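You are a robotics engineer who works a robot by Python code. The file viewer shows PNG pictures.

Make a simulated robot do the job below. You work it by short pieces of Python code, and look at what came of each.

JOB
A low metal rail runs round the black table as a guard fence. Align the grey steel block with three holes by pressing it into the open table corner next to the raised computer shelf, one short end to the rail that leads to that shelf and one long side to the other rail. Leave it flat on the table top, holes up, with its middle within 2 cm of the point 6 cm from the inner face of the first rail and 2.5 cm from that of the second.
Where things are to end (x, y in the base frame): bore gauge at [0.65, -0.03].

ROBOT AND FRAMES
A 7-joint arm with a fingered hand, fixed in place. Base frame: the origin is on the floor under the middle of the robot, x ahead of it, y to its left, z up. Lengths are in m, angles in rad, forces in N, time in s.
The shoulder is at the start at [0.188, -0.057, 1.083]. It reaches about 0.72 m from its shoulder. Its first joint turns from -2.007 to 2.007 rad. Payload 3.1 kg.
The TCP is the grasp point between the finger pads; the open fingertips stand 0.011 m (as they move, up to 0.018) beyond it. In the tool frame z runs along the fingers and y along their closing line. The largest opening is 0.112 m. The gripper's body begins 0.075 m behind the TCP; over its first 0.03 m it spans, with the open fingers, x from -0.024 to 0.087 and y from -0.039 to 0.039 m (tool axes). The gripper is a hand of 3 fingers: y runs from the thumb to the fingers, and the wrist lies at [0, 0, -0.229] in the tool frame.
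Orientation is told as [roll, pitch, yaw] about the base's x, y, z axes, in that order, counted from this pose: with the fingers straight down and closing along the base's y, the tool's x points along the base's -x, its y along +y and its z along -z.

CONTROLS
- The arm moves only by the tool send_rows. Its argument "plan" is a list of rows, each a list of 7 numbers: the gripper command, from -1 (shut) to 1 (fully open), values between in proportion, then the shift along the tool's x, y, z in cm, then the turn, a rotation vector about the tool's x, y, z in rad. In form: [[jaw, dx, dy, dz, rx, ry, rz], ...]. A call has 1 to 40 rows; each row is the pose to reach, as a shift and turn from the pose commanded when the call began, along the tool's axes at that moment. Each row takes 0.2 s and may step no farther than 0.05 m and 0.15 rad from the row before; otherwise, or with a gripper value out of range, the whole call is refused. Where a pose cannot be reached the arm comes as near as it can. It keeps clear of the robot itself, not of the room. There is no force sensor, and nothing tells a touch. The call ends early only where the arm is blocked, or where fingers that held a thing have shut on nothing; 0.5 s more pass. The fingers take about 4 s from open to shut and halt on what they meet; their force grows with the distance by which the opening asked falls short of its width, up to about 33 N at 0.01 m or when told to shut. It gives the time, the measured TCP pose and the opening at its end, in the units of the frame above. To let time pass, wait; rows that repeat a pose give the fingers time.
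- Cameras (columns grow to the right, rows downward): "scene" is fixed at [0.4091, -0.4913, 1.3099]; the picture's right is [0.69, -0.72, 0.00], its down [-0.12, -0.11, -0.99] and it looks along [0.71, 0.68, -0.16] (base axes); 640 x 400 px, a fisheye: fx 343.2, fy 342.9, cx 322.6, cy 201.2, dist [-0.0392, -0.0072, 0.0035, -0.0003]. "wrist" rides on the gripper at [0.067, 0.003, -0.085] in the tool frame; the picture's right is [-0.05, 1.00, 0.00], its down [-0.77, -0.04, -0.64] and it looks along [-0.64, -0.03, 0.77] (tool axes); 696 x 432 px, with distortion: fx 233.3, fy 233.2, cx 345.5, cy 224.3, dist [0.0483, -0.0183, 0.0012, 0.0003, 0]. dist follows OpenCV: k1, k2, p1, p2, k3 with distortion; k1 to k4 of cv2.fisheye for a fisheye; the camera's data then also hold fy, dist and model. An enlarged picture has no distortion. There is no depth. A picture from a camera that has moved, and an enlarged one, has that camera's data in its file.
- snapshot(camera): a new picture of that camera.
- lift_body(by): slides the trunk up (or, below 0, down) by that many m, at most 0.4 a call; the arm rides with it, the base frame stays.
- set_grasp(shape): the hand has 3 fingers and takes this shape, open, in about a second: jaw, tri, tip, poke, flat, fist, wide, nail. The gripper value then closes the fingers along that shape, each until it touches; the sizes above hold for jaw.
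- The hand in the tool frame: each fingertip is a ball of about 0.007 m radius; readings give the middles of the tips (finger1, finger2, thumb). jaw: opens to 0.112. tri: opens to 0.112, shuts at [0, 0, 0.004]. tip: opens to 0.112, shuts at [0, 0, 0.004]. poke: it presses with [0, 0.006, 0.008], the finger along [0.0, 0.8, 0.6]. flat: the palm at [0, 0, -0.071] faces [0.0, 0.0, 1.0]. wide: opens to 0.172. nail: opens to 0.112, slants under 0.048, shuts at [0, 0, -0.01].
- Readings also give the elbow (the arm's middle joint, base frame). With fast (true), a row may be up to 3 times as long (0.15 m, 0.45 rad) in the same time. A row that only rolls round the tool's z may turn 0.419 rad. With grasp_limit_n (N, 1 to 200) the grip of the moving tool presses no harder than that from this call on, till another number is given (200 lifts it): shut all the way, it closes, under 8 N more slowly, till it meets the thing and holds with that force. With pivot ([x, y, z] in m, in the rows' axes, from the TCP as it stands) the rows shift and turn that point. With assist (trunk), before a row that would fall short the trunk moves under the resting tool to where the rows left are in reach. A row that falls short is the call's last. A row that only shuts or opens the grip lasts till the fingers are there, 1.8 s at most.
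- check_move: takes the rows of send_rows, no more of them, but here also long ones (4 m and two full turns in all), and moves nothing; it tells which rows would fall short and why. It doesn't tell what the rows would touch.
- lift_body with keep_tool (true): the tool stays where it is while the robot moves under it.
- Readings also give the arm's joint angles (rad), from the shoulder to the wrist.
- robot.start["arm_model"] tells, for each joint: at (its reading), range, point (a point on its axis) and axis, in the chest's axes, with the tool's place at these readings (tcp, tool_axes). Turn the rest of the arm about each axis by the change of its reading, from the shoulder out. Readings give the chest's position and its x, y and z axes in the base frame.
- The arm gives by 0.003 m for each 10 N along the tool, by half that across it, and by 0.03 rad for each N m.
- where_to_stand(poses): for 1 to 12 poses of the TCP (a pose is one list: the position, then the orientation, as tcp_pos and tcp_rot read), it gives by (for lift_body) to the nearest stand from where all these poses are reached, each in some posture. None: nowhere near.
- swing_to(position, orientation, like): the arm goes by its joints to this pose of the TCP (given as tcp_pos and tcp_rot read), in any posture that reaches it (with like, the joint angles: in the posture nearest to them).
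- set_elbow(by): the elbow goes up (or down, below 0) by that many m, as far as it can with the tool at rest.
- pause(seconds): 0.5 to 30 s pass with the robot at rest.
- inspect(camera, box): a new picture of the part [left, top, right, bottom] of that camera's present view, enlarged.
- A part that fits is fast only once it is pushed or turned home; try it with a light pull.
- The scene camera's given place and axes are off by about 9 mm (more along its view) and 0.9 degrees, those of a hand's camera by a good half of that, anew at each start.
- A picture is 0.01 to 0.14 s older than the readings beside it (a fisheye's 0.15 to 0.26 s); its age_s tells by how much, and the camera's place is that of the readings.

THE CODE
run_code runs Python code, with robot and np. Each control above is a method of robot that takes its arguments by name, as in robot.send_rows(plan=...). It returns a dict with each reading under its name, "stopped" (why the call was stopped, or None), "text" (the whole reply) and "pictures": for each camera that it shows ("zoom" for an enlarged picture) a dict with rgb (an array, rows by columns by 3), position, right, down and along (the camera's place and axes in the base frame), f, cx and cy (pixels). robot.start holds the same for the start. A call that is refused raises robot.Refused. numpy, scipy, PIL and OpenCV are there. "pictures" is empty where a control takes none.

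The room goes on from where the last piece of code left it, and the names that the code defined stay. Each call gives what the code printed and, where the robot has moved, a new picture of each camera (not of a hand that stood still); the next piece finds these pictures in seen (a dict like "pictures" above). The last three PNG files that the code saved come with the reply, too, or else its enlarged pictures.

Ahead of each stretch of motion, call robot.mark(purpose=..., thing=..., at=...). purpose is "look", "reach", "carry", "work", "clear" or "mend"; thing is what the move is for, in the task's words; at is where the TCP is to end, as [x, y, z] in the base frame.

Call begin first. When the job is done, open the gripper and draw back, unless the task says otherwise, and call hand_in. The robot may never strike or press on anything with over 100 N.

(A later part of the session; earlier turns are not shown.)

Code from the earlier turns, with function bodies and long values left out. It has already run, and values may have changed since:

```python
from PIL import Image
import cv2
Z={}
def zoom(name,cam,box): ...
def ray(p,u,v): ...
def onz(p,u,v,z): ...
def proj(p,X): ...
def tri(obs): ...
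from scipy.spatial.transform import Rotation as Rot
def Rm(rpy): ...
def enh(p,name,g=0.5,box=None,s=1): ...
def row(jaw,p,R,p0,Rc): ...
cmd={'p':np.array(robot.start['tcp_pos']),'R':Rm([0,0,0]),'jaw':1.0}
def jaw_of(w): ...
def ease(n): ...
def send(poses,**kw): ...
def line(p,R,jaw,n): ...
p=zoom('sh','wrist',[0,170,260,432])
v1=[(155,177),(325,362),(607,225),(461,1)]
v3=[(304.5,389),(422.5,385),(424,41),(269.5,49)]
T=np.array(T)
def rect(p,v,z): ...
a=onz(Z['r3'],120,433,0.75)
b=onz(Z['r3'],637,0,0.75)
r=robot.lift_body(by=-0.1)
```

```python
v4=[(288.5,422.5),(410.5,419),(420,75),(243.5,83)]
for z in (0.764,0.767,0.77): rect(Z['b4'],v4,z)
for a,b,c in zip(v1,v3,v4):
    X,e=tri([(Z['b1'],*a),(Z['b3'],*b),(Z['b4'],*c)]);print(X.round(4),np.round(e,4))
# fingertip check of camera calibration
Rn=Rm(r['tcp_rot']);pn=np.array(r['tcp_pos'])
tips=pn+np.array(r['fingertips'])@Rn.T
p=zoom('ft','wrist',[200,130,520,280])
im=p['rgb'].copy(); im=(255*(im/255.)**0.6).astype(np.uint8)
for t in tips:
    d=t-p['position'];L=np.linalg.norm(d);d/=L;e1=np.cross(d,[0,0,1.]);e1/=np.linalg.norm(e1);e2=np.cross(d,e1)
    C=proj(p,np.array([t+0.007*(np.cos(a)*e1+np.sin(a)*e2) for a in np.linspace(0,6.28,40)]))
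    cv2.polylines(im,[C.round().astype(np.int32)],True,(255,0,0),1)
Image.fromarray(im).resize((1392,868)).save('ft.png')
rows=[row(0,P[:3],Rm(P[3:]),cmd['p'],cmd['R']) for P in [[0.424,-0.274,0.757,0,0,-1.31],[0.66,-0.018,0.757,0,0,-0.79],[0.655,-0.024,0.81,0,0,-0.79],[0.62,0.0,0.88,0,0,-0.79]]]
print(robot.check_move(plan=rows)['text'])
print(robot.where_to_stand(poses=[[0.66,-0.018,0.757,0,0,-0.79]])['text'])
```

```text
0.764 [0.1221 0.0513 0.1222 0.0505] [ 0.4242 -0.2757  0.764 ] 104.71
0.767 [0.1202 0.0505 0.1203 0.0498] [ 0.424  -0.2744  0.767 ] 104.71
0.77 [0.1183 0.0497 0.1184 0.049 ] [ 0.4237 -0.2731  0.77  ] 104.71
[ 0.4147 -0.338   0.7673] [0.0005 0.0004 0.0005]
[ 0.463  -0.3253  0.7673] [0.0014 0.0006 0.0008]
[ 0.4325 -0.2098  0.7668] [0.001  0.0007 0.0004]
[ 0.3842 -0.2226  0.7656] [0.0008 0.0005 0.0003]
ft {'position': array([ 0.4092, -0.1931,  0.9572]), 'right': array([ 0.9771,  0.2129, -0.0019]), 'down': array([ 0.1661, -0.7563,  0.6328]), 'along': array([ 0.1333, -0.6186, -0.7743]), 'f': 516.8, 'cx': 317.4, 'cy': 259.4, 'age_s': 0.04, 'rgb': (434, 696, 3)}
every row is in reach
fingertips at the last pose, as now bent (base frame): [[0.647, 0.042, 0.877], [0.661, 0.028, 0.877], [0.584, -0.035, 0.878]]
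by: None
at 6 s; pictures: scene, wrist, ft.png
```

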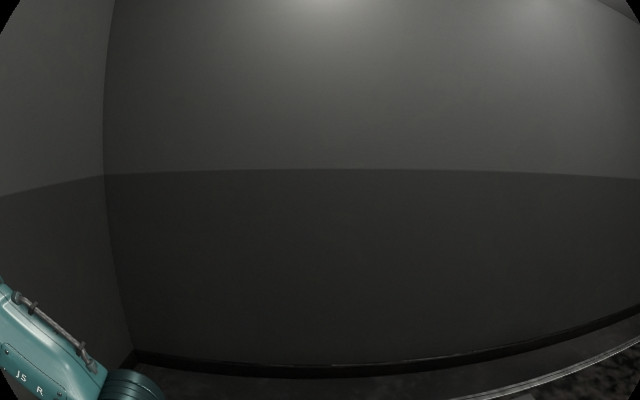

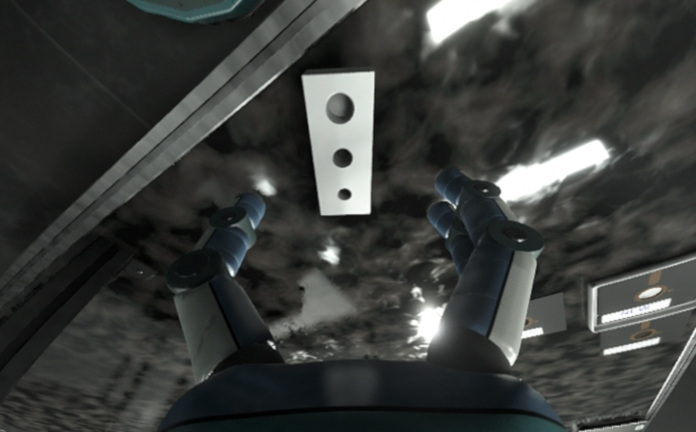

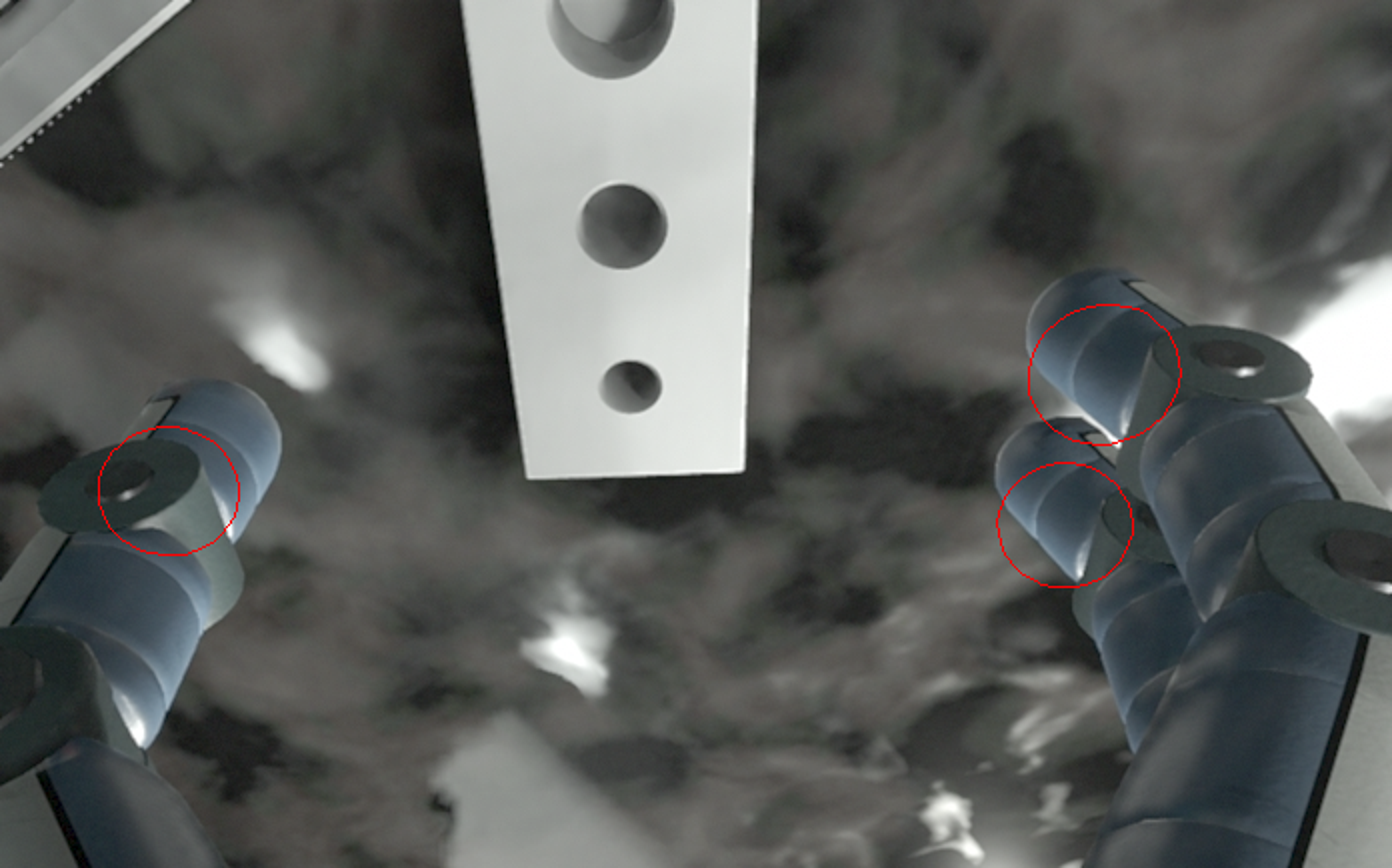

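```python
p=zoom('ftL','wrist',[225,180,285,230]);enh(p,'ftL.png',0.55)
p=zoom('ftR','wrist',[410,158,490,232]);enh(p,'ftR.png',0.55)
R4,p4,tips4=Rn,pn,tips
```

```text
ftL {'position': array([ 0.4092, -0.1931,  0.9572]), 'right': array([ 0.9771,  0.2129, -0.0019]), 'down': array([ 0.1661, -0.7563,  0.6328]), 'along': array([ 0.1333, -0.6186, -0.7743]), 'f': 2036.1, 'cx': 1130.7, 'cy': 385.0, 'age_s': 0.04, 'rgb': (434, 696, 3)}
ftR {'position': array([ 0.4092, -0.1931,  0.9572]), 'right': array([ 0.9771,  0.2129, -0.0019]), 'down': array([ 0.1661, -0.7563,  0.6328]), 'along': array([ 0.1333, -0.6186, -0.7743]), 'f': 1376.9, 'cx': -260.7, 'cy': 389.0, 'age_s': 0.04, 'rgb': (434, 696, 3)}
at 6 s; pictures: ftL.png, ftR.png
```

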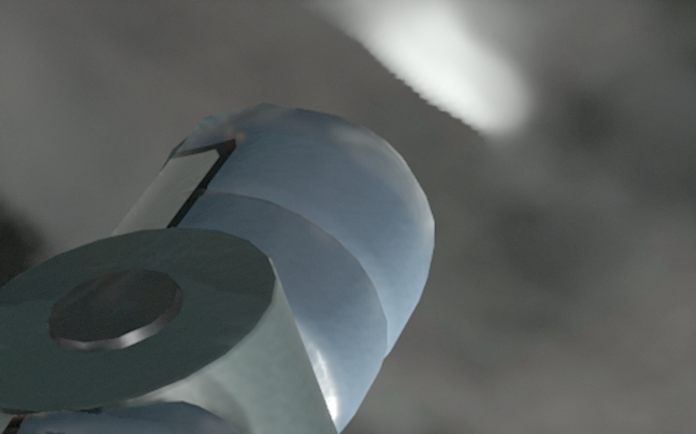

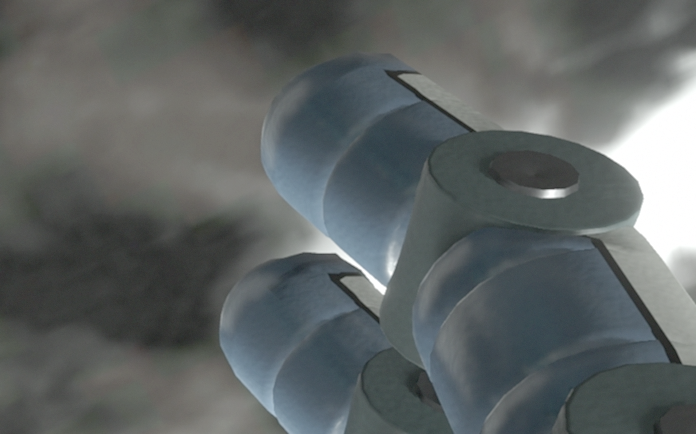

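```python
from scipy.optimize import least_squares
def corr(p,x):
    B=np.stack([p['right'],p['down'],p['along']],1)
    q=dict(p);q['position']=p['position']+B@x[:3]
    B2=B@Rot.from_rotvec(x[3:6]).as_matrix()
    q['right'],q['down'],q['along']=B2.T
    return q
cont=[('ftR',0,[(355,54),(318,63),(278,92),(262,130),(263,165)]),('ftR',1,[(302,253),(268,261),(232,288),(221,318),(222,345)]),('ftL',2,[(265,103),(320,112),(365,126),(405,160),(433,215),(432,260)])]
def corners(c,a,L=0.12,W=0.05):
    u=np.array([np.cos(a),np.sin(a),0]);w=np.array([np.sin(a),-np.cos(a),0])
    return np.array([c-u*L/2-w*W/2,c-u*L/2+w*W/2,c+u*L/2+w*W/2,c+u*L/2-w*W/2])
def res(x):
    out=list(x[:3]/0.004)+list(x[3:6]/0.007)
    for n,i,pts in cont:
        q=corr(Z[n],x)
        for u,v in pts: out.append((np.linalg.norm(np.cross(tips4[i]-q['position'],ray(q,u,v)))-x[12])/0.0007)
    out.append((x[12]-0.007)/0.0005)
    C=corners(x[6:9],x[9],x[10],x[11])
    for n,v in (('b1',v1),('b3',v3),('b4',v4)):
        q=corr(Z[n],x)
        for c,uv in zip(C,v): out+=list(np.cross(c-q['position'],ray(q,*uv))/0.001)
    return np.array(out)
sol=least_squares(res,[0]*6+[0.424,-0.274,0.767,1.83,0.12,0.05,0.007]);X=sol.x
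print(X.round(4),np.degrees(X[9]),sol.cost,np.sqrt(np.diag(np.linalg.inv(sol.jac.T@sol.jac))).round(4))
CAL=X[:6]
for a,b in [((659,223),(603,240)),((533,21),(403,249))]:
    print('bottom',tri([(corr(Z['b1'],CAL),*a),(corr(Z['r3'],CAL),*b)]))
for z in (0.745,0.75): print(onz(corr(Z['c1'],CAL),240,231,z))
```

```text
[-2.2000e-03  5.9000e-03 -6.3000e-03  2.9000e-03 -1.7000e-03  1.2000e-03
  4.2160e-01 -2.7360e-01  7.7800e-01  1.8258e+00  1.1850e-01  4.9300e-02
  7.2000e-03] 104.61347850588491 5.337966141249601 [0.0006 0.0008 0.0012 0.0047 0.0043 0.0024 0.0007 0.0017 0.0033 0.0061
 0.0015 0.0008 0.0004]
bottom (array([ 0.43031856, -0.20977294,  0.75204572]), [9.412948019024102e-05, 9.412948019018161e-05])
bottom (array([ 0.38325081, -0.2218184 ,  0.75208511]), [0.00024071836891594354, 0.00024071836891598368])
[0.63145705 0.03283541 0.745     ]
[0.6287308  0.03235788 0.75      ]
at 6 s; pictures: none, as the robot has not moved
```

```python
cmd['p']=np.array(r['tcp_pos'])
robot.mark(purpose='reach',thing='grey steel block with three holes',at=[0.422,-0.274,0.768])
r=send(line([0.4222,-0.274,0.768],Rm([0,0,np.radians(-75.4)]),jaw_of(0.07),8))
p=zoom('g0','wrist',[220,40,480,330]);enh(p,'g0.png',0.7,s=2)
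```

```text
t: 8.4
tcp_pos: [0.4289, -0.2795, 0.7887]
tcp_rot: [0.059, -0.01, -1.321]
gripper_width: 0.0709
shape: jaw
fingertips: [[0.0101, 0.0425, 0.0048], [-0.0098, 0.0409, 0.0055], [-0.0002, -0.0427, 0.005]]
joint angles: [0.817, -0.216, 0.571, 1.958, 0.07, 0.565, -0.909]
elbow: [0.2852, -0.1912, 1.1847]
joints allow a turn about the tool's z of: [4.189, -2.269]
trunk travel left (down, up): [-0.581, 0.409]
chest position: [-0.0002, 0.0002, 1.0035]
chest axes: [[1.0, 0.0001, -0.0006], [-0.0001, 1.0, 0.0001], [0.0006, -0.0001, 1.0]]
stopped in row 8: the arm was blocked; the commanded pose is now the measured one
g0 {'position': array([ 0.4086, -0.2128,  0.8719]), 'right': array([0.9776, 0.2022, 0.0584]), 'down': array([ 0.1187, -0.7586,  0.6407]), 'along': array([ 0.1738, -0.6194, -0.7656]), 'f': 354.9, 'cx': 341.4, 'cy': 274.9, 'age_s': 0.021, 'rgb': (434, 696, 3)}
at 8 s; pictures: scene, wrist, g0.png
```

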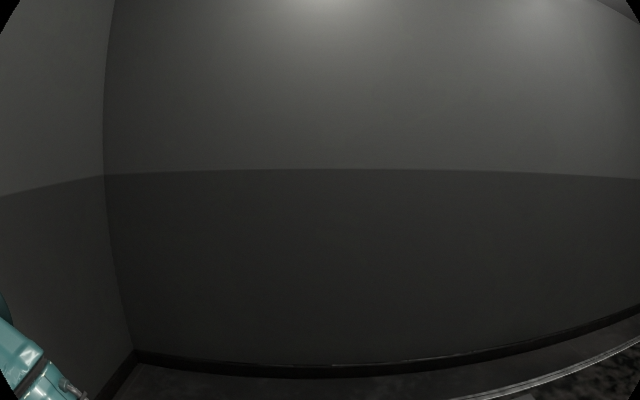

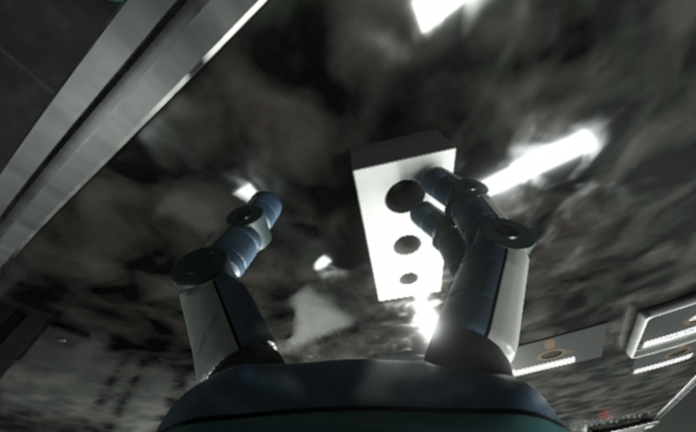

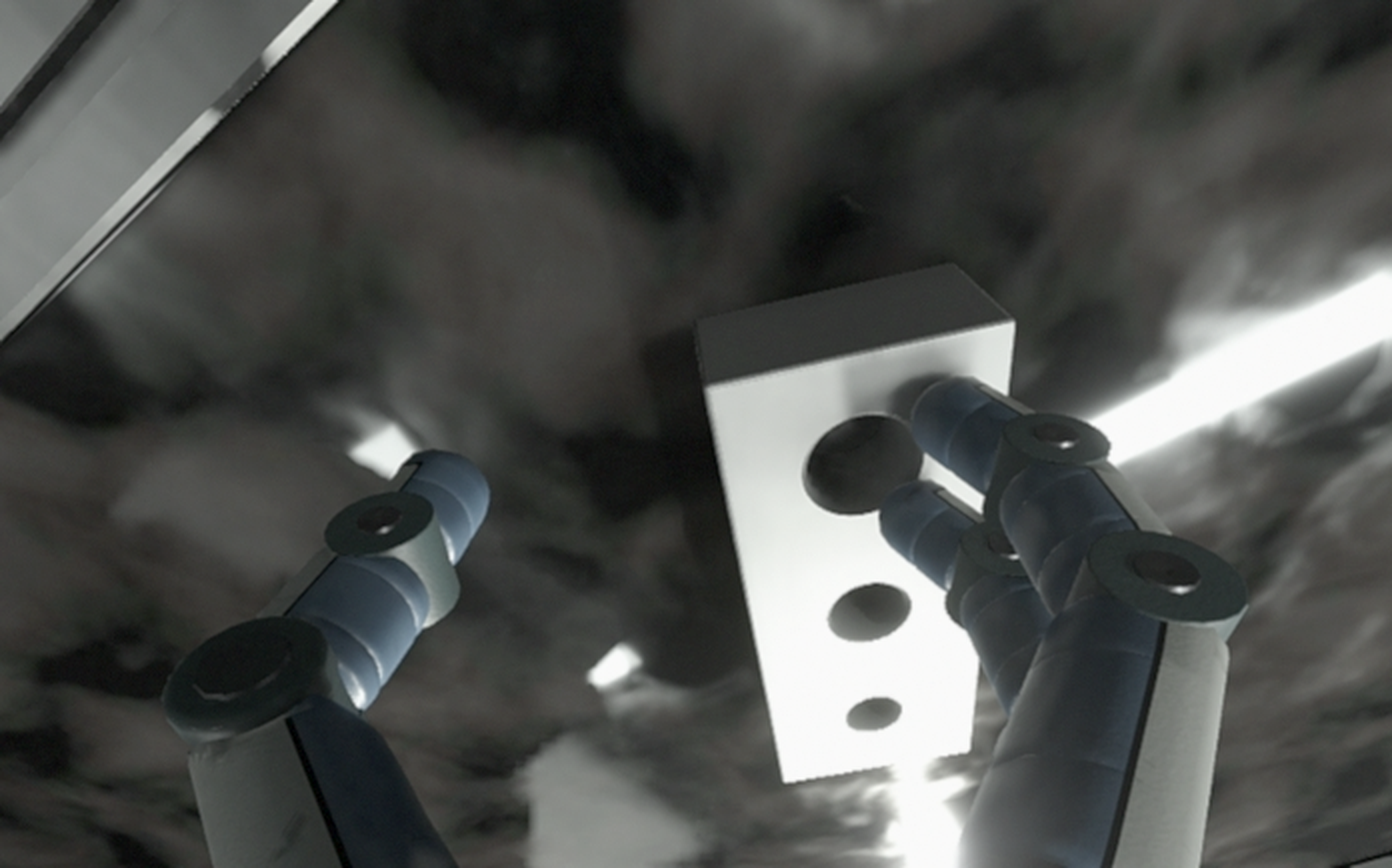

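```python
v5=[(783/2,782/2),(970/2,750/2),(1015/2,319/2),(705/2,386/2)]
for z in (0.772,0.775,0.778,0.781): rect(corr(Z['g0'],CAL),v5,z)
Rn=Rm(r['tcp_rot']);pn=np.array(r['tcp_pos'])
print(pn+np.array(r['fingertips'])@Rn.T)
rr=robot.snapshot(camera='wrist');print(rr['text'])
p=zoom('g1','wrist',[330,115,480,315])
```

```text
0.772 [0.123  0.0512 0.1224 0.0509] [ 0.4742 -0.3119  0.772 ] 112.94
0.775 [0.1196 0.0498 0.1191 0.0495] [ 0.4723 -0.3092  0.775 ] 112.94
0.778 [0.1161 0.0484 0.1157 0.0481] [ 0.4704 -0.3065  0.778 ] 112.94
0.781 [0.1127 0.047  0.1123 0.0467] [ 0.4685 -0.3038  0.781 ] 112.94
[[ 0.4677925  -0.25917814  0.78631351]
 [ 0.47120598 -0.27885186  0.78571942]
 [ 0.38795096 -0.29023101  0.78119324]]
taken
g1 {'position': array([ 0.4086, -0.2128,  0.8719]), 'right': array([0.9776, 0.2022, 0.0584]), 'down': array([ 0.1187, -0.7586,  0.6407]), 'along': array([ 0.1738, -0.6194, -0.7656]), 'f': 510.6, 'cx': 219.8, 'cy': 237.3, 'age_s': 0.021, 'rgb': (434, 696, 3)}
at 8 s; pictures: g1.png
```

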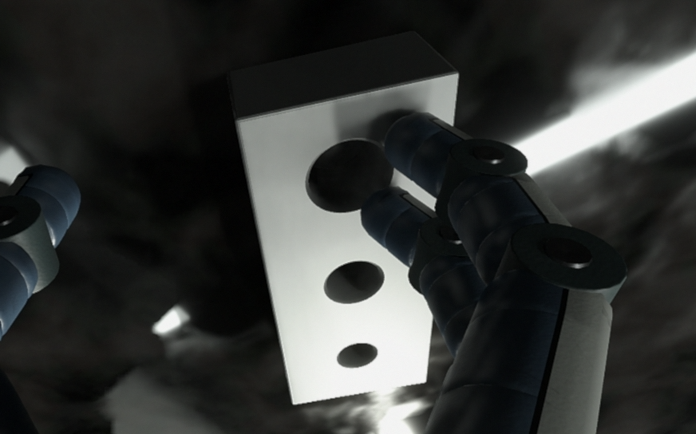

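```python
cmd['p']=np.array(r['tcp_pos']);cmd['R']=Rm(r['tcp_rot'])
def bez(ctrl,R,jaw,n,delay=0.0):
    from math import comb
    P=np.array([cmd['p']]+[np.array(c,float) for c in ctrl]);k=len(P)-1
    rv=Rot.from_matrix(cmd['R'].T@R).as_rotvec();out=[]
    for s in ease(n):
        q=sum(comb(k,i)*s**i*(1-s)**(k-i)*P[i] for i in range(k+1))
        s2=max(0,(s-delay)/(1-delay))
        out.append((cmd['jaw']+(jaw-cmd['jaw'])*s2,q,cmd['R']@Rot.from_rotvec(rv*s2).as_matrix()))
    return out
robot.mark(purpose='mend',thing='grey steel block with three holes',at=[0.472,-0.309,0.803])
r=send(bez([[0.429,-0.2795,0.82],[0.4723,-0.3092,0.82],[0.4723,-0.3092,0.803]],Rm([0,0,np.radians(112.9-180)]),jaw_of(0.08),9,0.15))
p=zoom('g2','wrist',[220,60,480,320]);enh(p,'g2.png',0.8,s=2)
```

```text
t: 10.7
tcp_pos: [0.4737, -0.3069, 0.8021]
tcp_rot: [-0.01, 0.001, -1.17]
gripper_width: 0.0795
shape: jaw
fingertips: [[0.0096, 0.0461, 0.0045], [-0.0101, 0.0454, 0.0057], [-0.0004, -0.0475, 0.004]]
joint angles: [0.77, -0.182, 0.737, 1.548, -0.01, 0.864, -0.984]
elbow: [0.3125, -0.1988, 1.1575]
joints allow a turn about the tool's z of: [4.189, -2.094]
trunk travel left (down, up): [-0.581, 0.409]
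chest position: [0.0005, -0.0005, 1.0037]
chest axes: [[1.0, 0.0, -0.0014], [0.0, 1.0, 0.0008], [0.0014, -0.0008, 1.0]]
g2 {'position': array([ 0.4507, -0.2436,  0.8881]), 'right': array([ 0.9372,  0.3486, -0.0109]), 'down': array([ 0.2759, -0.7217,  0.6348]), 'along': array([ 0.2134, -0.598 , -0.7726]), 'f': 394.8, 'cx': 340.6, 'cy': 273.5, 'age_s': 0.046, 'rgb': (434, 696, 3)}
at 11 s; pictures: scene, wrist, g2.png
```

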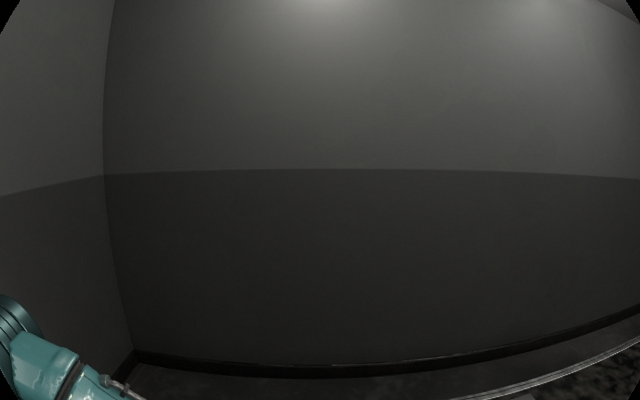

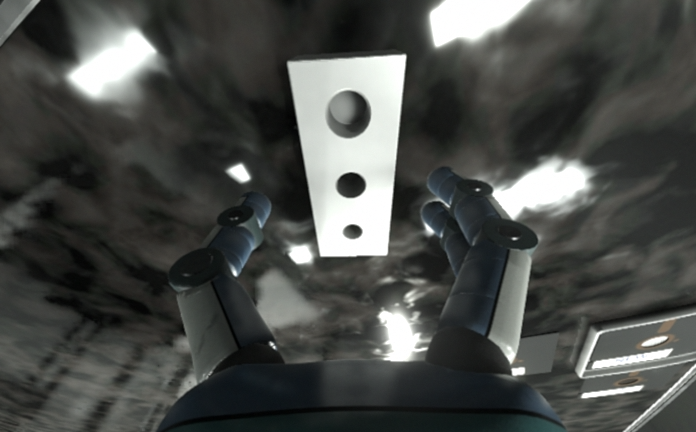

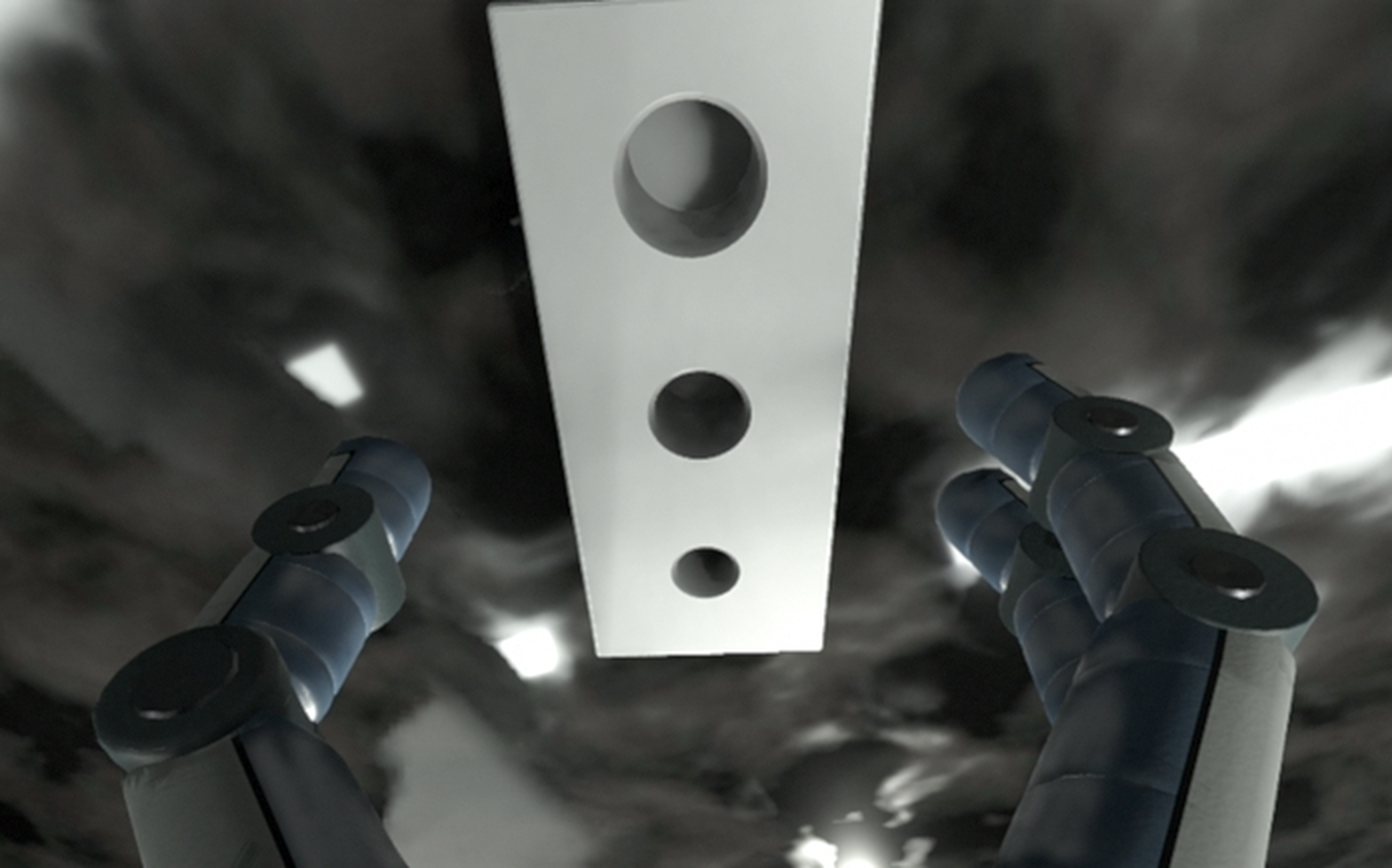

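```python
v6=[(596/2,658/2),(823/2,651/2),(883/2,-10/2),(487/2,7/2)]
P=rect(corr(Z['g2'],CAL),v6,0.775);c=P.mean(0)
off=np.array(r['tcp_pos'])-cmd['p'];print('off',off)
if np.linalg.norm(c[:2]-[0.4723,-0.3092])<0.006:
    tgt=np.array([c[0],c[1],0.771])
    robot.mark(purpose='reach',thing='grey steel block with three holes',at=tgt.round(3).tolist())
    r=send(line(tgt-off,cmd['R'],jaw_of(0.07),4))
    p=zoom('g3','wrist',[220,40,480,330]);enh(p,'g3.png',0.7,s=2)
```

```text
0.775 [0.1216 0.0508 0.1206 0.0503] [ 0.4749 -0.3098  0.775 ] 113.07
off [ 0.0014  0.0023 -0.0009]
t: 11.9
tcp_pos: [0.4728, -0.3097, 0.771]
tcp_rot: [-0.01, 0.001, -1.17]
gripper_width: 0.0685
shape: jaw
fingertips: [[0.0101, 0.041, 0.005], [-0.0104, 0.0406, 0.0047], [0.0002, -0.0419, 0.0043]]
joint angles: [0.771, -0.178, 0.819, 1.548, -0.01, 0.78, -0.986]
elbow: [0.3191, -0.2062, 1.1401]
joints allow a turn about the tool's z of: [4.189, -2.094]
trunk travel left (down, up): [-0.581, 0.409]
chest position: [0.0005, -0.0004, 1.0037]
chest axes: [[1.0, 0.0, -0.0014], [0.0, 1.0, 0.0007], [0.0014, -0.0007, 1.0]]
g3 {'position': array([ 0.4516, -0.2469,  0.856 ]), 'right': array([ 0.9375,  0.3478, -0.0109]), 'down': array([ 0.2751, -0.7222,  0.6346]), 'along': array([ 0.2129, -0.598 , -0.7727]), 'f': 354.9, 'cx': 341.4, 'cy': 274.9, 'age_s': 0.042, 'rgb': (434, 696, 3)}
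at 12 s; pictures: scene, wrist, g3.png
```

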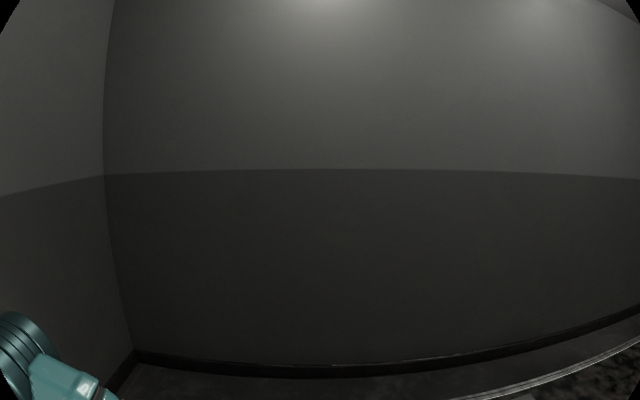

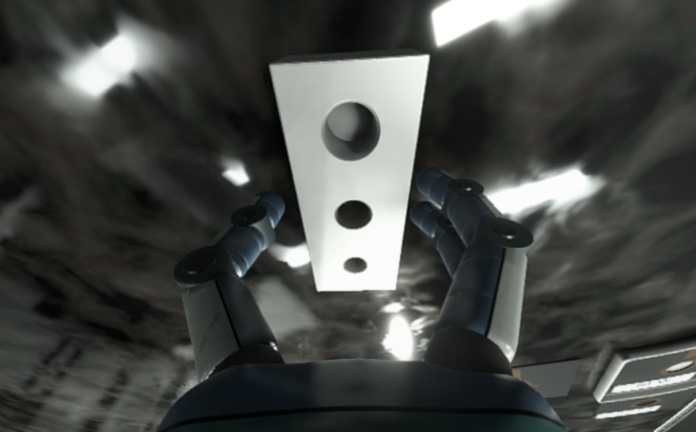

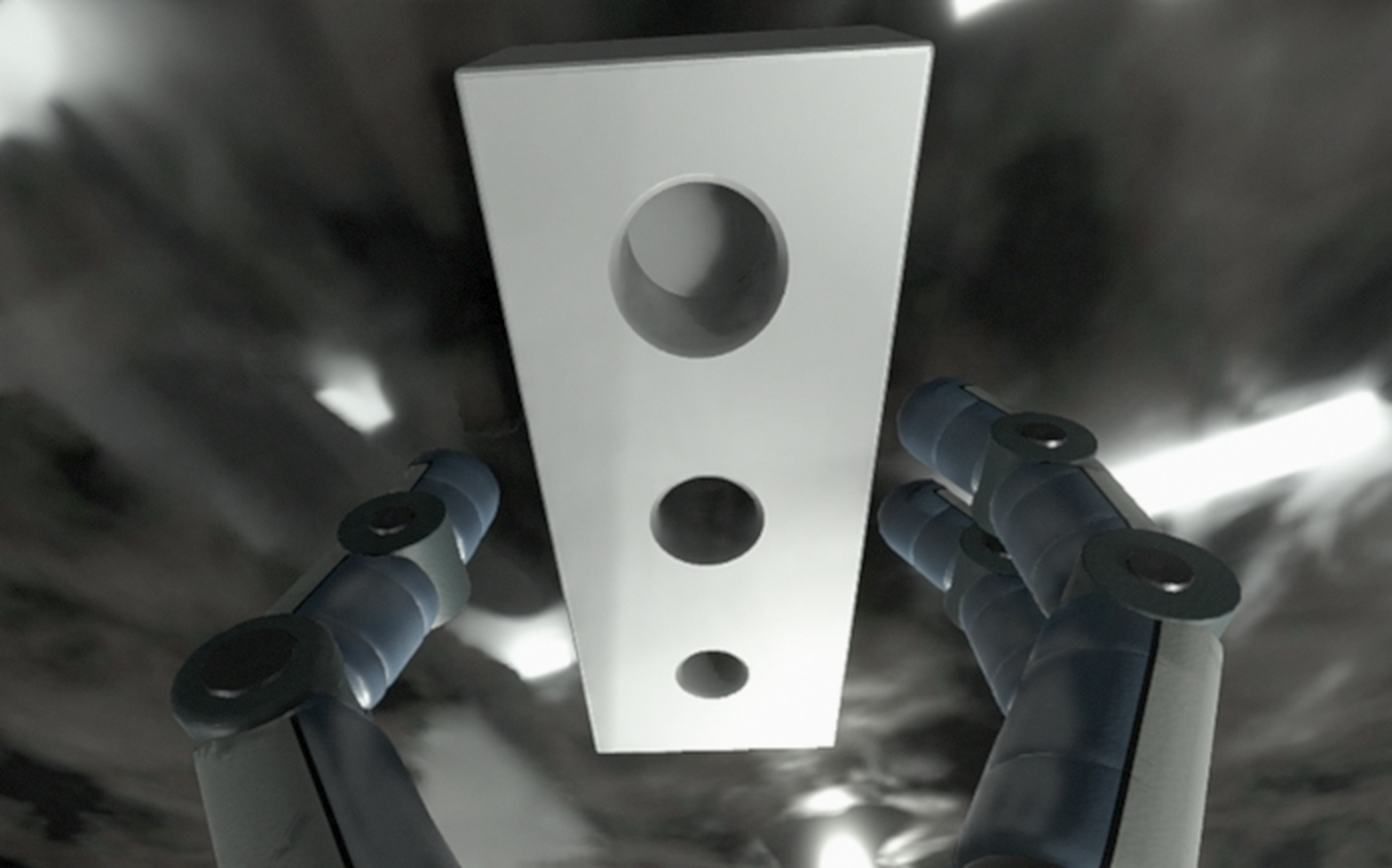

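```python
v7=[(595/2,754/2),(835/2,746/2),(935/2,42/2),(454/2,71/2)]
for z in (0.774,0.776,0.778): rect(corr(Z['g3'],CAL),v7,z)
r=send([(-1.0,cmd['p'],cmd['R'])],grasp_limit_n=22)
p=zoom('g4','wrist',[220,40,480,330]);enh(p,'g4.png',0.7,s=2)
```

```text
0.774 [0.1229 0.0514 0.1218 0.0506] [ 0.476  -0.3111  0.774 ] 112.93
0.776 [0.1202 0.0502 0.1191 0.0495] [ 0.4754 -0.3097  0.776 ] 112.93
0.778 [0.1175 0.0491 0.1164 0.0484] [ 0.4748 -0.3084  0.778 ] 112.93
t: 14.0
tcp_pos: [0.473, -0.3114, 0.7702]
tcp_rot: [-0.009, 0.001, -1.17]
gripper_width: 0.045
shape: jaw
fingertips: [[0.0097, 0.0324, 0.0038], [-0.0101, 0.0322, 0.0039], [0.0, -0.027, 0.0027]]
joint angles: [0.771, -0.178, 0.822, 1.548, -0.009, 0.777, -0.99]
elbow: [0.3226, -0.2066, 1.141]
joints allow a turn about the tool's z of: [4.189, -2.094]
trunk travel left (down, up): [-0.581, 0.409]
chest position: [0.002, -0.001, 1.0029]
chest axes: [[1.0, 0.0, -0.0016], [0.0, 1.0, 0.0007], [0.0016, -0.0007, 1.0]]
g4 {'position': array([ 0.4497, -0.247 ,  0.8549]), 'right': array([ 0.9377,  0.3474, -0.0095]), 'down': array([ 0.2743, -0.7231,  0.6338]), 'along': array([ 0.2133, -0.5969, -0.7734]), 'f': 354.9, 'cx': 341.4, 'cy': 274.9, 'age_s': 0.035, 'rgb': (434, 696, 3)}
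at 14 s; pictures: scene, wrist, g4.png
```

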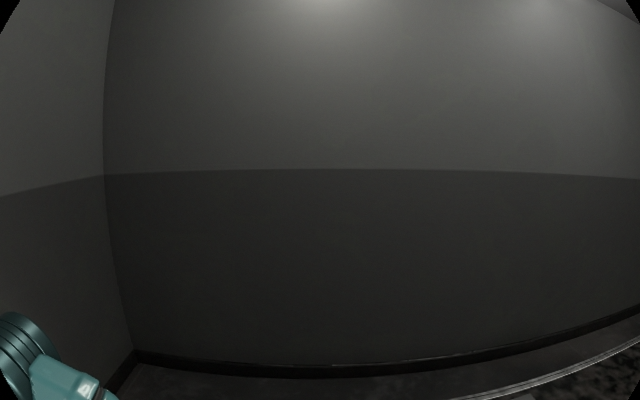

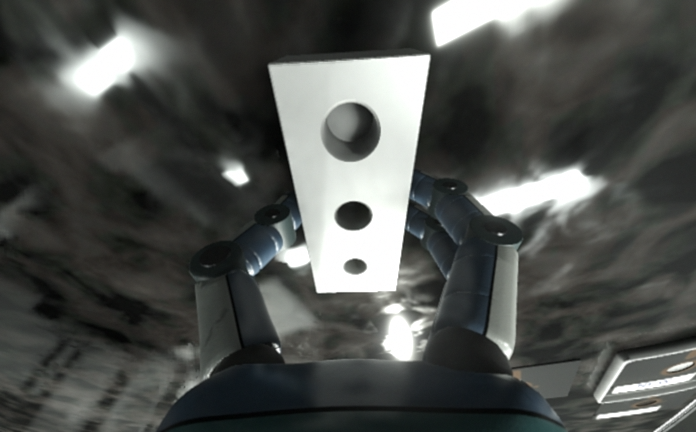

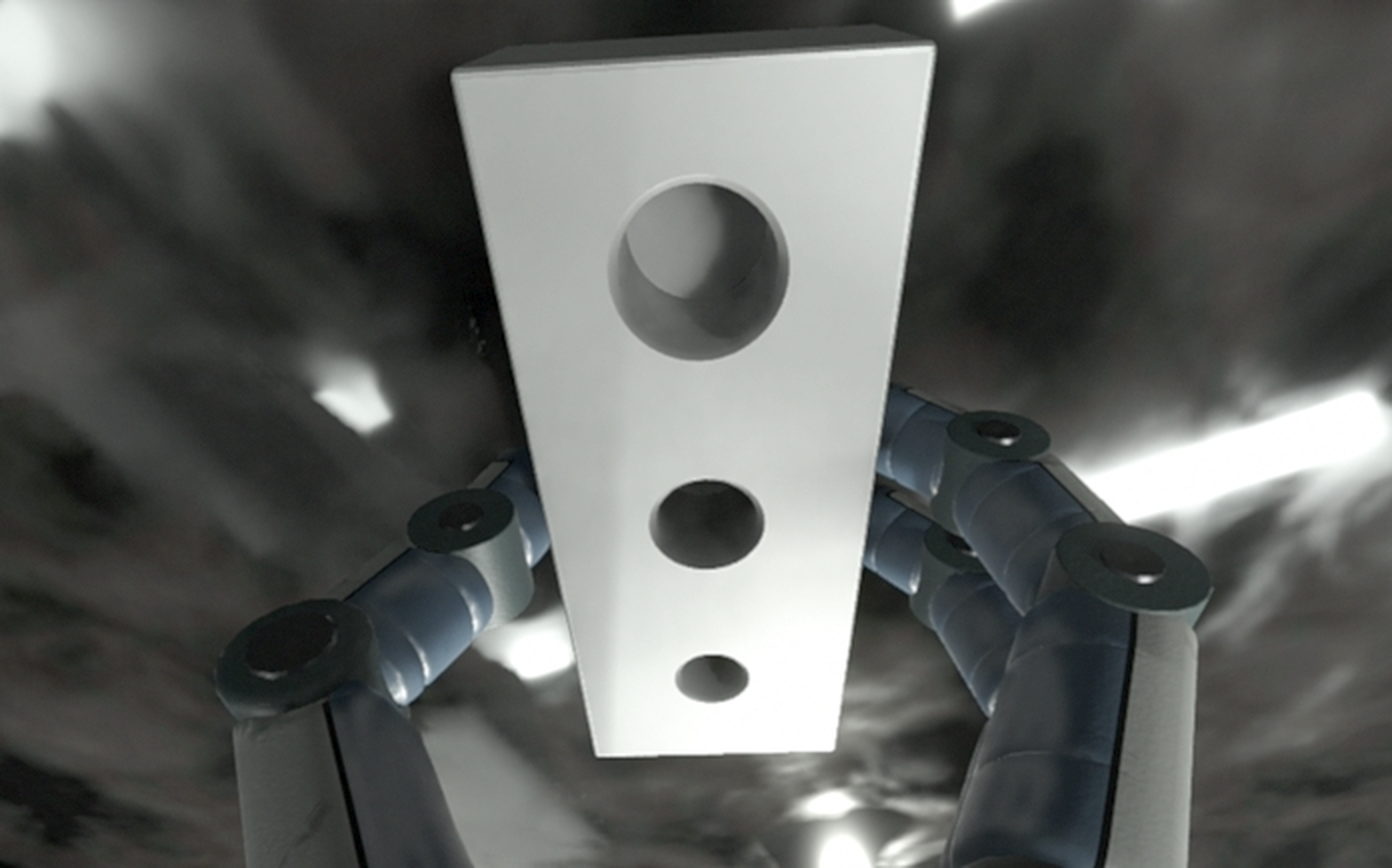

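```python
aA=np.radians(44.8);nA=np.array([np.sin(aA),-np.cos(aA),0]);nB=-np.array([np.cos(aA),np.sin(aA),0])
corner=np.array([0.6287,0.0324,0]);fin=corner+0.06*nA+0.025*nB
pre=fin+0.012*nA+0.018*nB;pre[2]=cmd['p'][2]
off=np.array(r['tcp_pos'])-cmd['p'];off[2]=0;print(off,fin,pre)
Rt=Rot.from_euler('z',np.radians(134.8-112.95)).as_matrix()@cmd['R']
poses=line(pre-off,Rt,-1.0,18)
ck=robot.check_move(plan=[row(j,p,R,cmd['p'],cmd['R']) for j,p,R in poses]);print(ck['text'])
if 'every row' in ck['text']:
    robot.mark(purpose='carry',thing='grey steel block with three holes',at=pre.round(3).tolist())
    r=send(poses)
    p=zoom('k0','wrist',[200,0,560,320]);enh(p,'k0.png',0.7,s=2)
```

```text
[-0.00053695  0.00073826  0.        ] [ 0.65323878 -0.0277901   0.        ] [ 0.64892212 -0.04898836  0.7719    ]
every row is in reach
fingertips at the last pose, as now bent (base frame): [[0.664, -0.018, 0.764], [0.678, -0.032, 0.763], [0.629, -0.067, 0.765]]
t: 18.0
tcp_pos: [0.6478, -0.046, 0.7692]
tcp_rot: [-0.007, 0.007, -0.791]
gripper_width: 0.0444
shape: jaw
fingertips: [[0.0105, 0.0315, 0.0051], [-0.01, 0.0316, 0.003], [0.0, -0.027, 0.0027]]
joint angles: [0.229, -0.194, 1.194, 0.784, 0.0, 1.173, -0.815]
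elbow: [0.4278, -0.0398, 1.0567]
joints allow a turn about the tool's z of: [3.84, -2.269]
trunk travel left (down, up): [-0.581, 0.409]
chest position: [0.0023, 0.0004, 1.0029]
chest axes: [[1.0, 0.0001, -0.0018], [-0.0001, 1.0, -0.0006], [0.0018, 0.0006, 1.0]]
k0 {'position': array([0.6044, 0.005 , 0.855 ]), 'right': array([ 0.7424,  0.6698, -0.0056]), 'down': array([ 0.5225, -0.5739,  0.6306]), 'along': array([ 0.4192, -0.4712, -0.776 ]), 'f': 323.0, 'cx': 302.6, 'cy': 302.9, 'age_s': 0.037, 'rgb': (434, 696, 3)}
at 18 s; pictures: scene, wrist, k0.png
```

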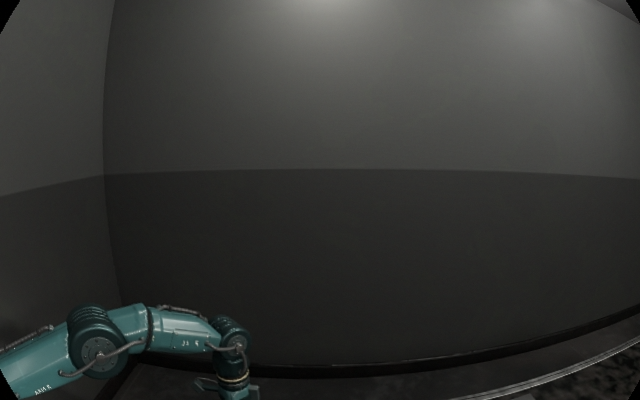

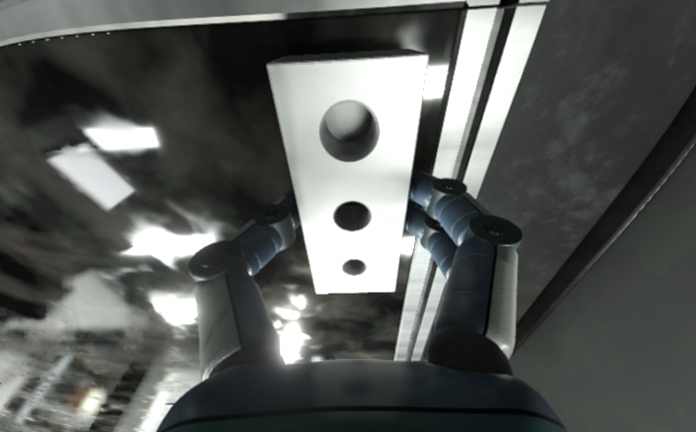

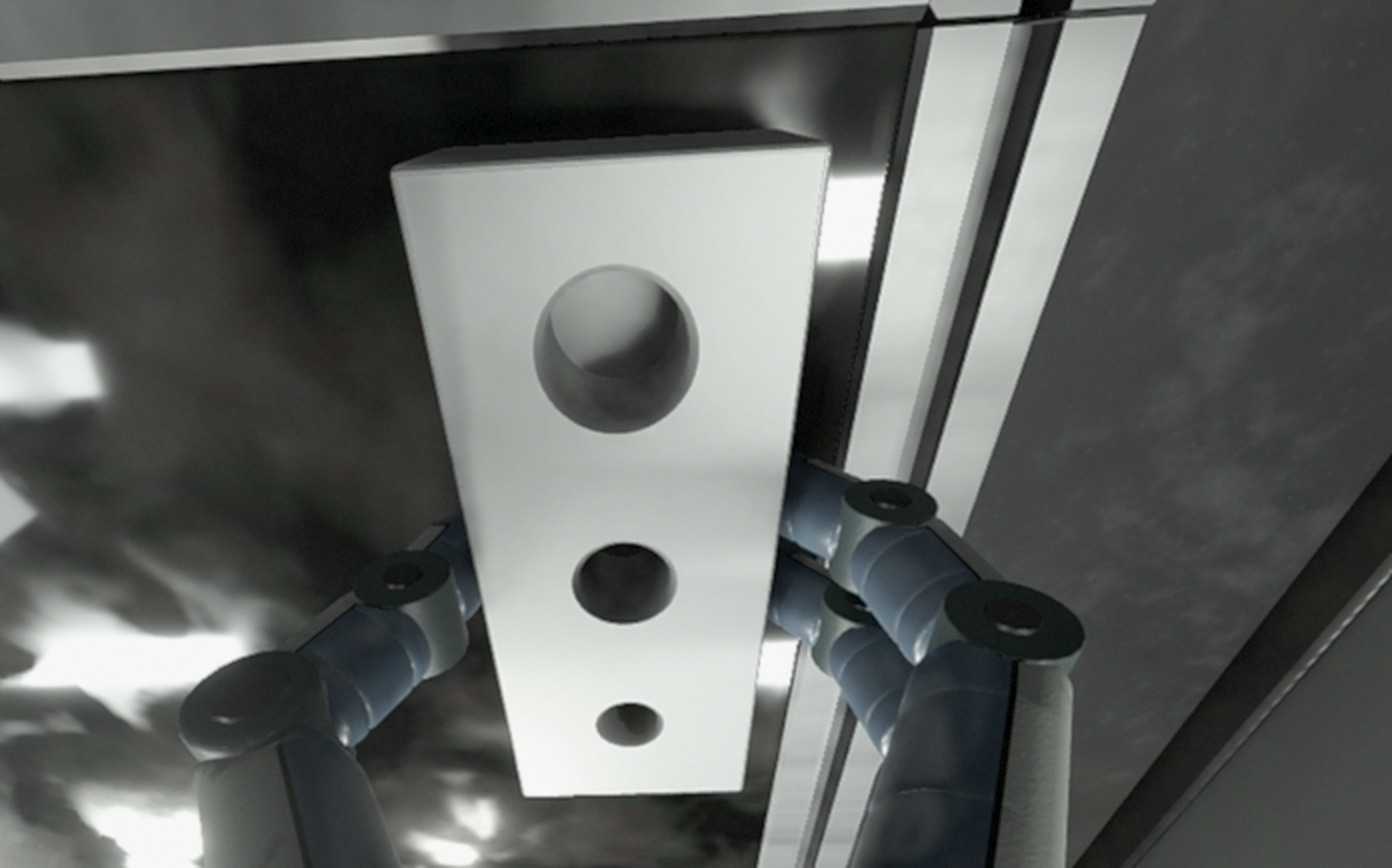

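```python
q=corr(Z['k0'],CAL)
v8=[(522/2,797/2),(743/2,791/2),(833/2,144/2),(389/2,171/2)]
for z in (0.774,0.776,0.778): P=rect(q,v8,z)
P=rect(q,v8,0.776)
def uv(X): return np.round([(X-corner)@nA,(X-corner)@nB],4)
print('top',[uv(x) for x in P])
zt=0.751
print('bottom',[uv(onz(q,u/2,v/2,zt)) for u,v in [(445,147),(773,128)]])
print('A',[uv(onz(q,u/2,v/2,zt)) for u,v in [(0,81),(440,52),(916,24)]])
print('B',[uv(onz(q,u/2,v/2,zt)) for u,v in [(918,28),(885,177),(867,260),(788,642),(779,686),(752,860)]])
print('B outer',[uv(onz(q,u/2,v/2,zt+0.002)) for u,v in [(1146,15),(965,535)]])
p=zoom('k1','wrist',[400,0,520,110]);enh(p,'k1.png',0.6,s=2)
p=zoom('k2','scene',[170,330,330,400]);enh(p,'k2.png',0.7,s=1.5)
```

```text
0.774 [0.1225 0.0515 0.1223 0.0508] [ 0.6505 -0.0454  0.774 ] 134.68
0.776 [0.1198 0.0504 0.1196 0.0497] [ 0.6494 -0.0443  0.776 ] 134.68
0.778 [0.117  0.0492 0.1168 0.0485] [ 0.6484 -0.0432  0.778 ] 134.68
0.776 [0.1198 0.0504 0.1196 0.0497] [ 0.6494 -0.0443  0.776 ] 134.68
top [array([0.129 , 0.0646]), array([0.1287, 0.0143]), array([0.0092, 0.0144]), array([0.0092, 0.064 ])]
bottom [array([0.0086, 0.0625]), array([0.0087, 0.0161])]
A [array([-0.0017,  0.1215]), array([-0.0016,  0.0611]), array([-0.0013, -0.0011])]
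B [array([-0.0009, -0.0015]), array([ 0.0153, -0.0008]), array([ 0.0262, -0.0004]), array([0.1065, 0.0017]), array([0.1212, 0.002 ]), array([0.2028, 0.0012])]
B outer [array([-0.0006, -0.0291]), array([ 0.077 , -0.0295])]
k1 {'position': array([0.6044, 0.005 , 0.855 ]), 'right': array([ 0.7424,  0.6698, -0.0056]), 'down': array([ 0.5225, -0.5739,  0.6306]), 'along': array([ 0.4192, -0.4712, -0.776 ]), 'f': 946.4, 'cx': -104.4, 'cy': 887.1, 'age_s': 0.037, 'rgb': (434, 696, 3)}
k2 {'position': array([ 0.4091, -0.4913,  1.3099]), 'right': array([ 0.6921, -0.7218,  0.    ]), 'down': array([-0.1188, -0.1139, -0.9864]), 'along': array([ 0.712 ,  0.6827, -0.1646]), 'f': 1084.4, 'cx': 612.7, 'cy': -294.7, 'age_s': 0.189, 'rgb': (640, 640, 3)}
at 18 s; pictures: k1.png, k2.png
```

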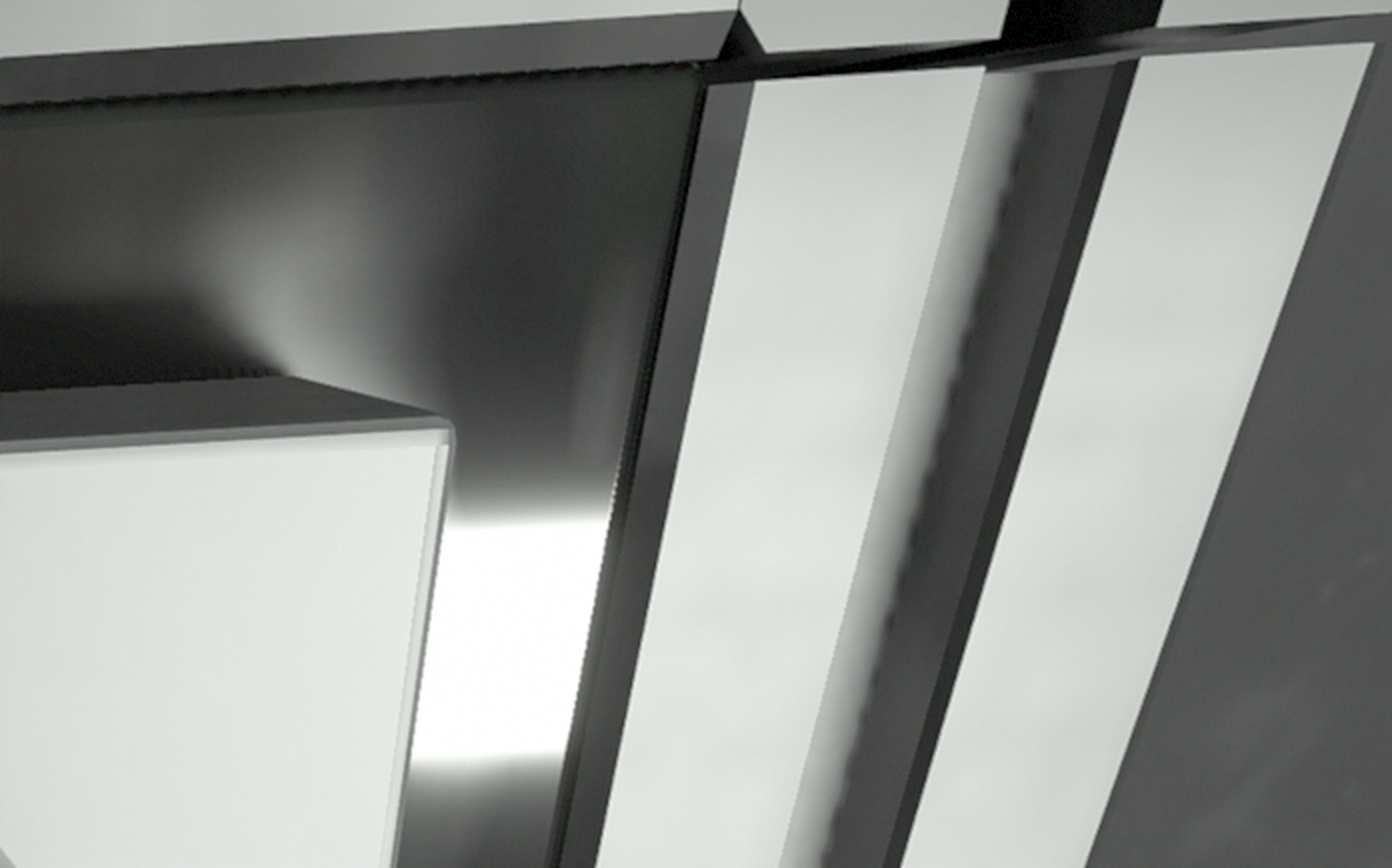

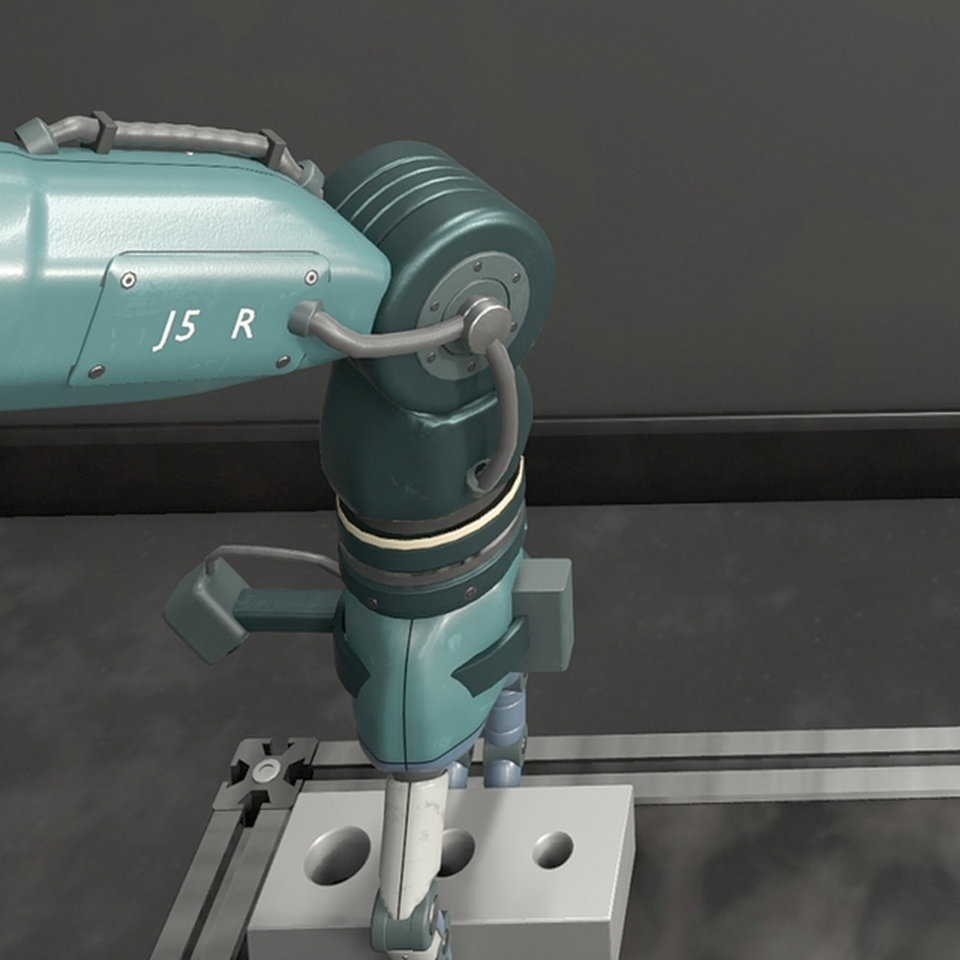

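```python
tgt=cmd['p']-0.014*nA-0.019*nB
robot.mark(purpose='work',thing='grey steel block, pressed into the table corner',at=tgt.round(3).tolist())
p_before=np.array(r['tcp_pos'])
r=send(line(tgt,cmd['R'],-1.0,8))
d=np.array(r['tcp_pos'])-p_before;print(d@nA,d@nB,d[2])
p=zoom('k3','wrist',[200,0,560,320]);enh(p,'k3.png',0.7,s=2)
p=zoom('k4','wrist',[370,10,490,110]);enh(p,'k4.png',0.6,s=2)
p=zoom('k5','scene',[170,360,330,400]);enh(p,'k5.png',0.7,s=1.5)
```

```text
t: 19.7
tcp_pos: [0.6532, -0.0257, 0.7689]
tcp_rot: [-0.005, 0.005, -0.792]
gripper_width: 0.0446
shape: jaw
fingertips: [[0.0105, 0.0315, 0.0051], [-0.01, 0.0316, 0.003], [0.0, -0.027, 0.0027]]
joint angles: [0.192, -0.192, 1.211, 0.75, -0.002, 1.187, -0.778]
elbow: [0.4302, -0.0258, 1.0534]
joints allow a turn about the tool's z of: [3.84, -2.269]
trunk travel left (down, up): [-0.581, 0.409]
chest position: [0.0023, -0.0001, 1.0029]
chest axes: [[1.0, -0.0003, -0.0017], [0.0003, 1.0, -0.0001], [0.0017, 0.0001, 1.0]]
-0.010599261217887991 -0.018135756439558153 -0.00029999999999996696
k3 {'position': array([0.6086, 0.0238, 0.855 ]), 'right': array([ 0.7439,  0.6682, -0.0064]), 'down': array([ 0.5208, -0.5737,  0.6322]), 'along': array([ 0.4187, -0.4737, -0.7748]), 'f': 323.0, 'cx': 302.6, 'cy': 302.9, 'age_s': 0.031, 'rgb': (434, 696, 3)}
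k4 {'position': array([0.6086, 0.0238, 0.855 ]), 'right': array([ 0.7439,  0.6682, -0.0064]), 'down': array([ 0.5208, -0.5737,  0.6322]), 'along': array([ 0.4187, -0.4737, -0.7748]), 'f': 1041.2, 'cx': -20.9, 'cy': 934.2, 'age_s': 0.031, 'rgb': (434, 696, 3)}
k5 {'position': array([ 0.4091, -0.4913,  1.3099]), 'right': array([ 0.6921, -0.7218,  0.    ]), 'down': array([-0.1188, -0.1139, -0.9864]), 'along': array([ 0.712 ,  0.6827, -0.1646]), 'f': 1084.4, 'cx': 612.7, 'cy': -353.1, 'age_s': 0.183, 'rgb': (640, 640, 3)}
at 20 s; pictures: scene, wrist, k3.png, k4.png, k5.png
```

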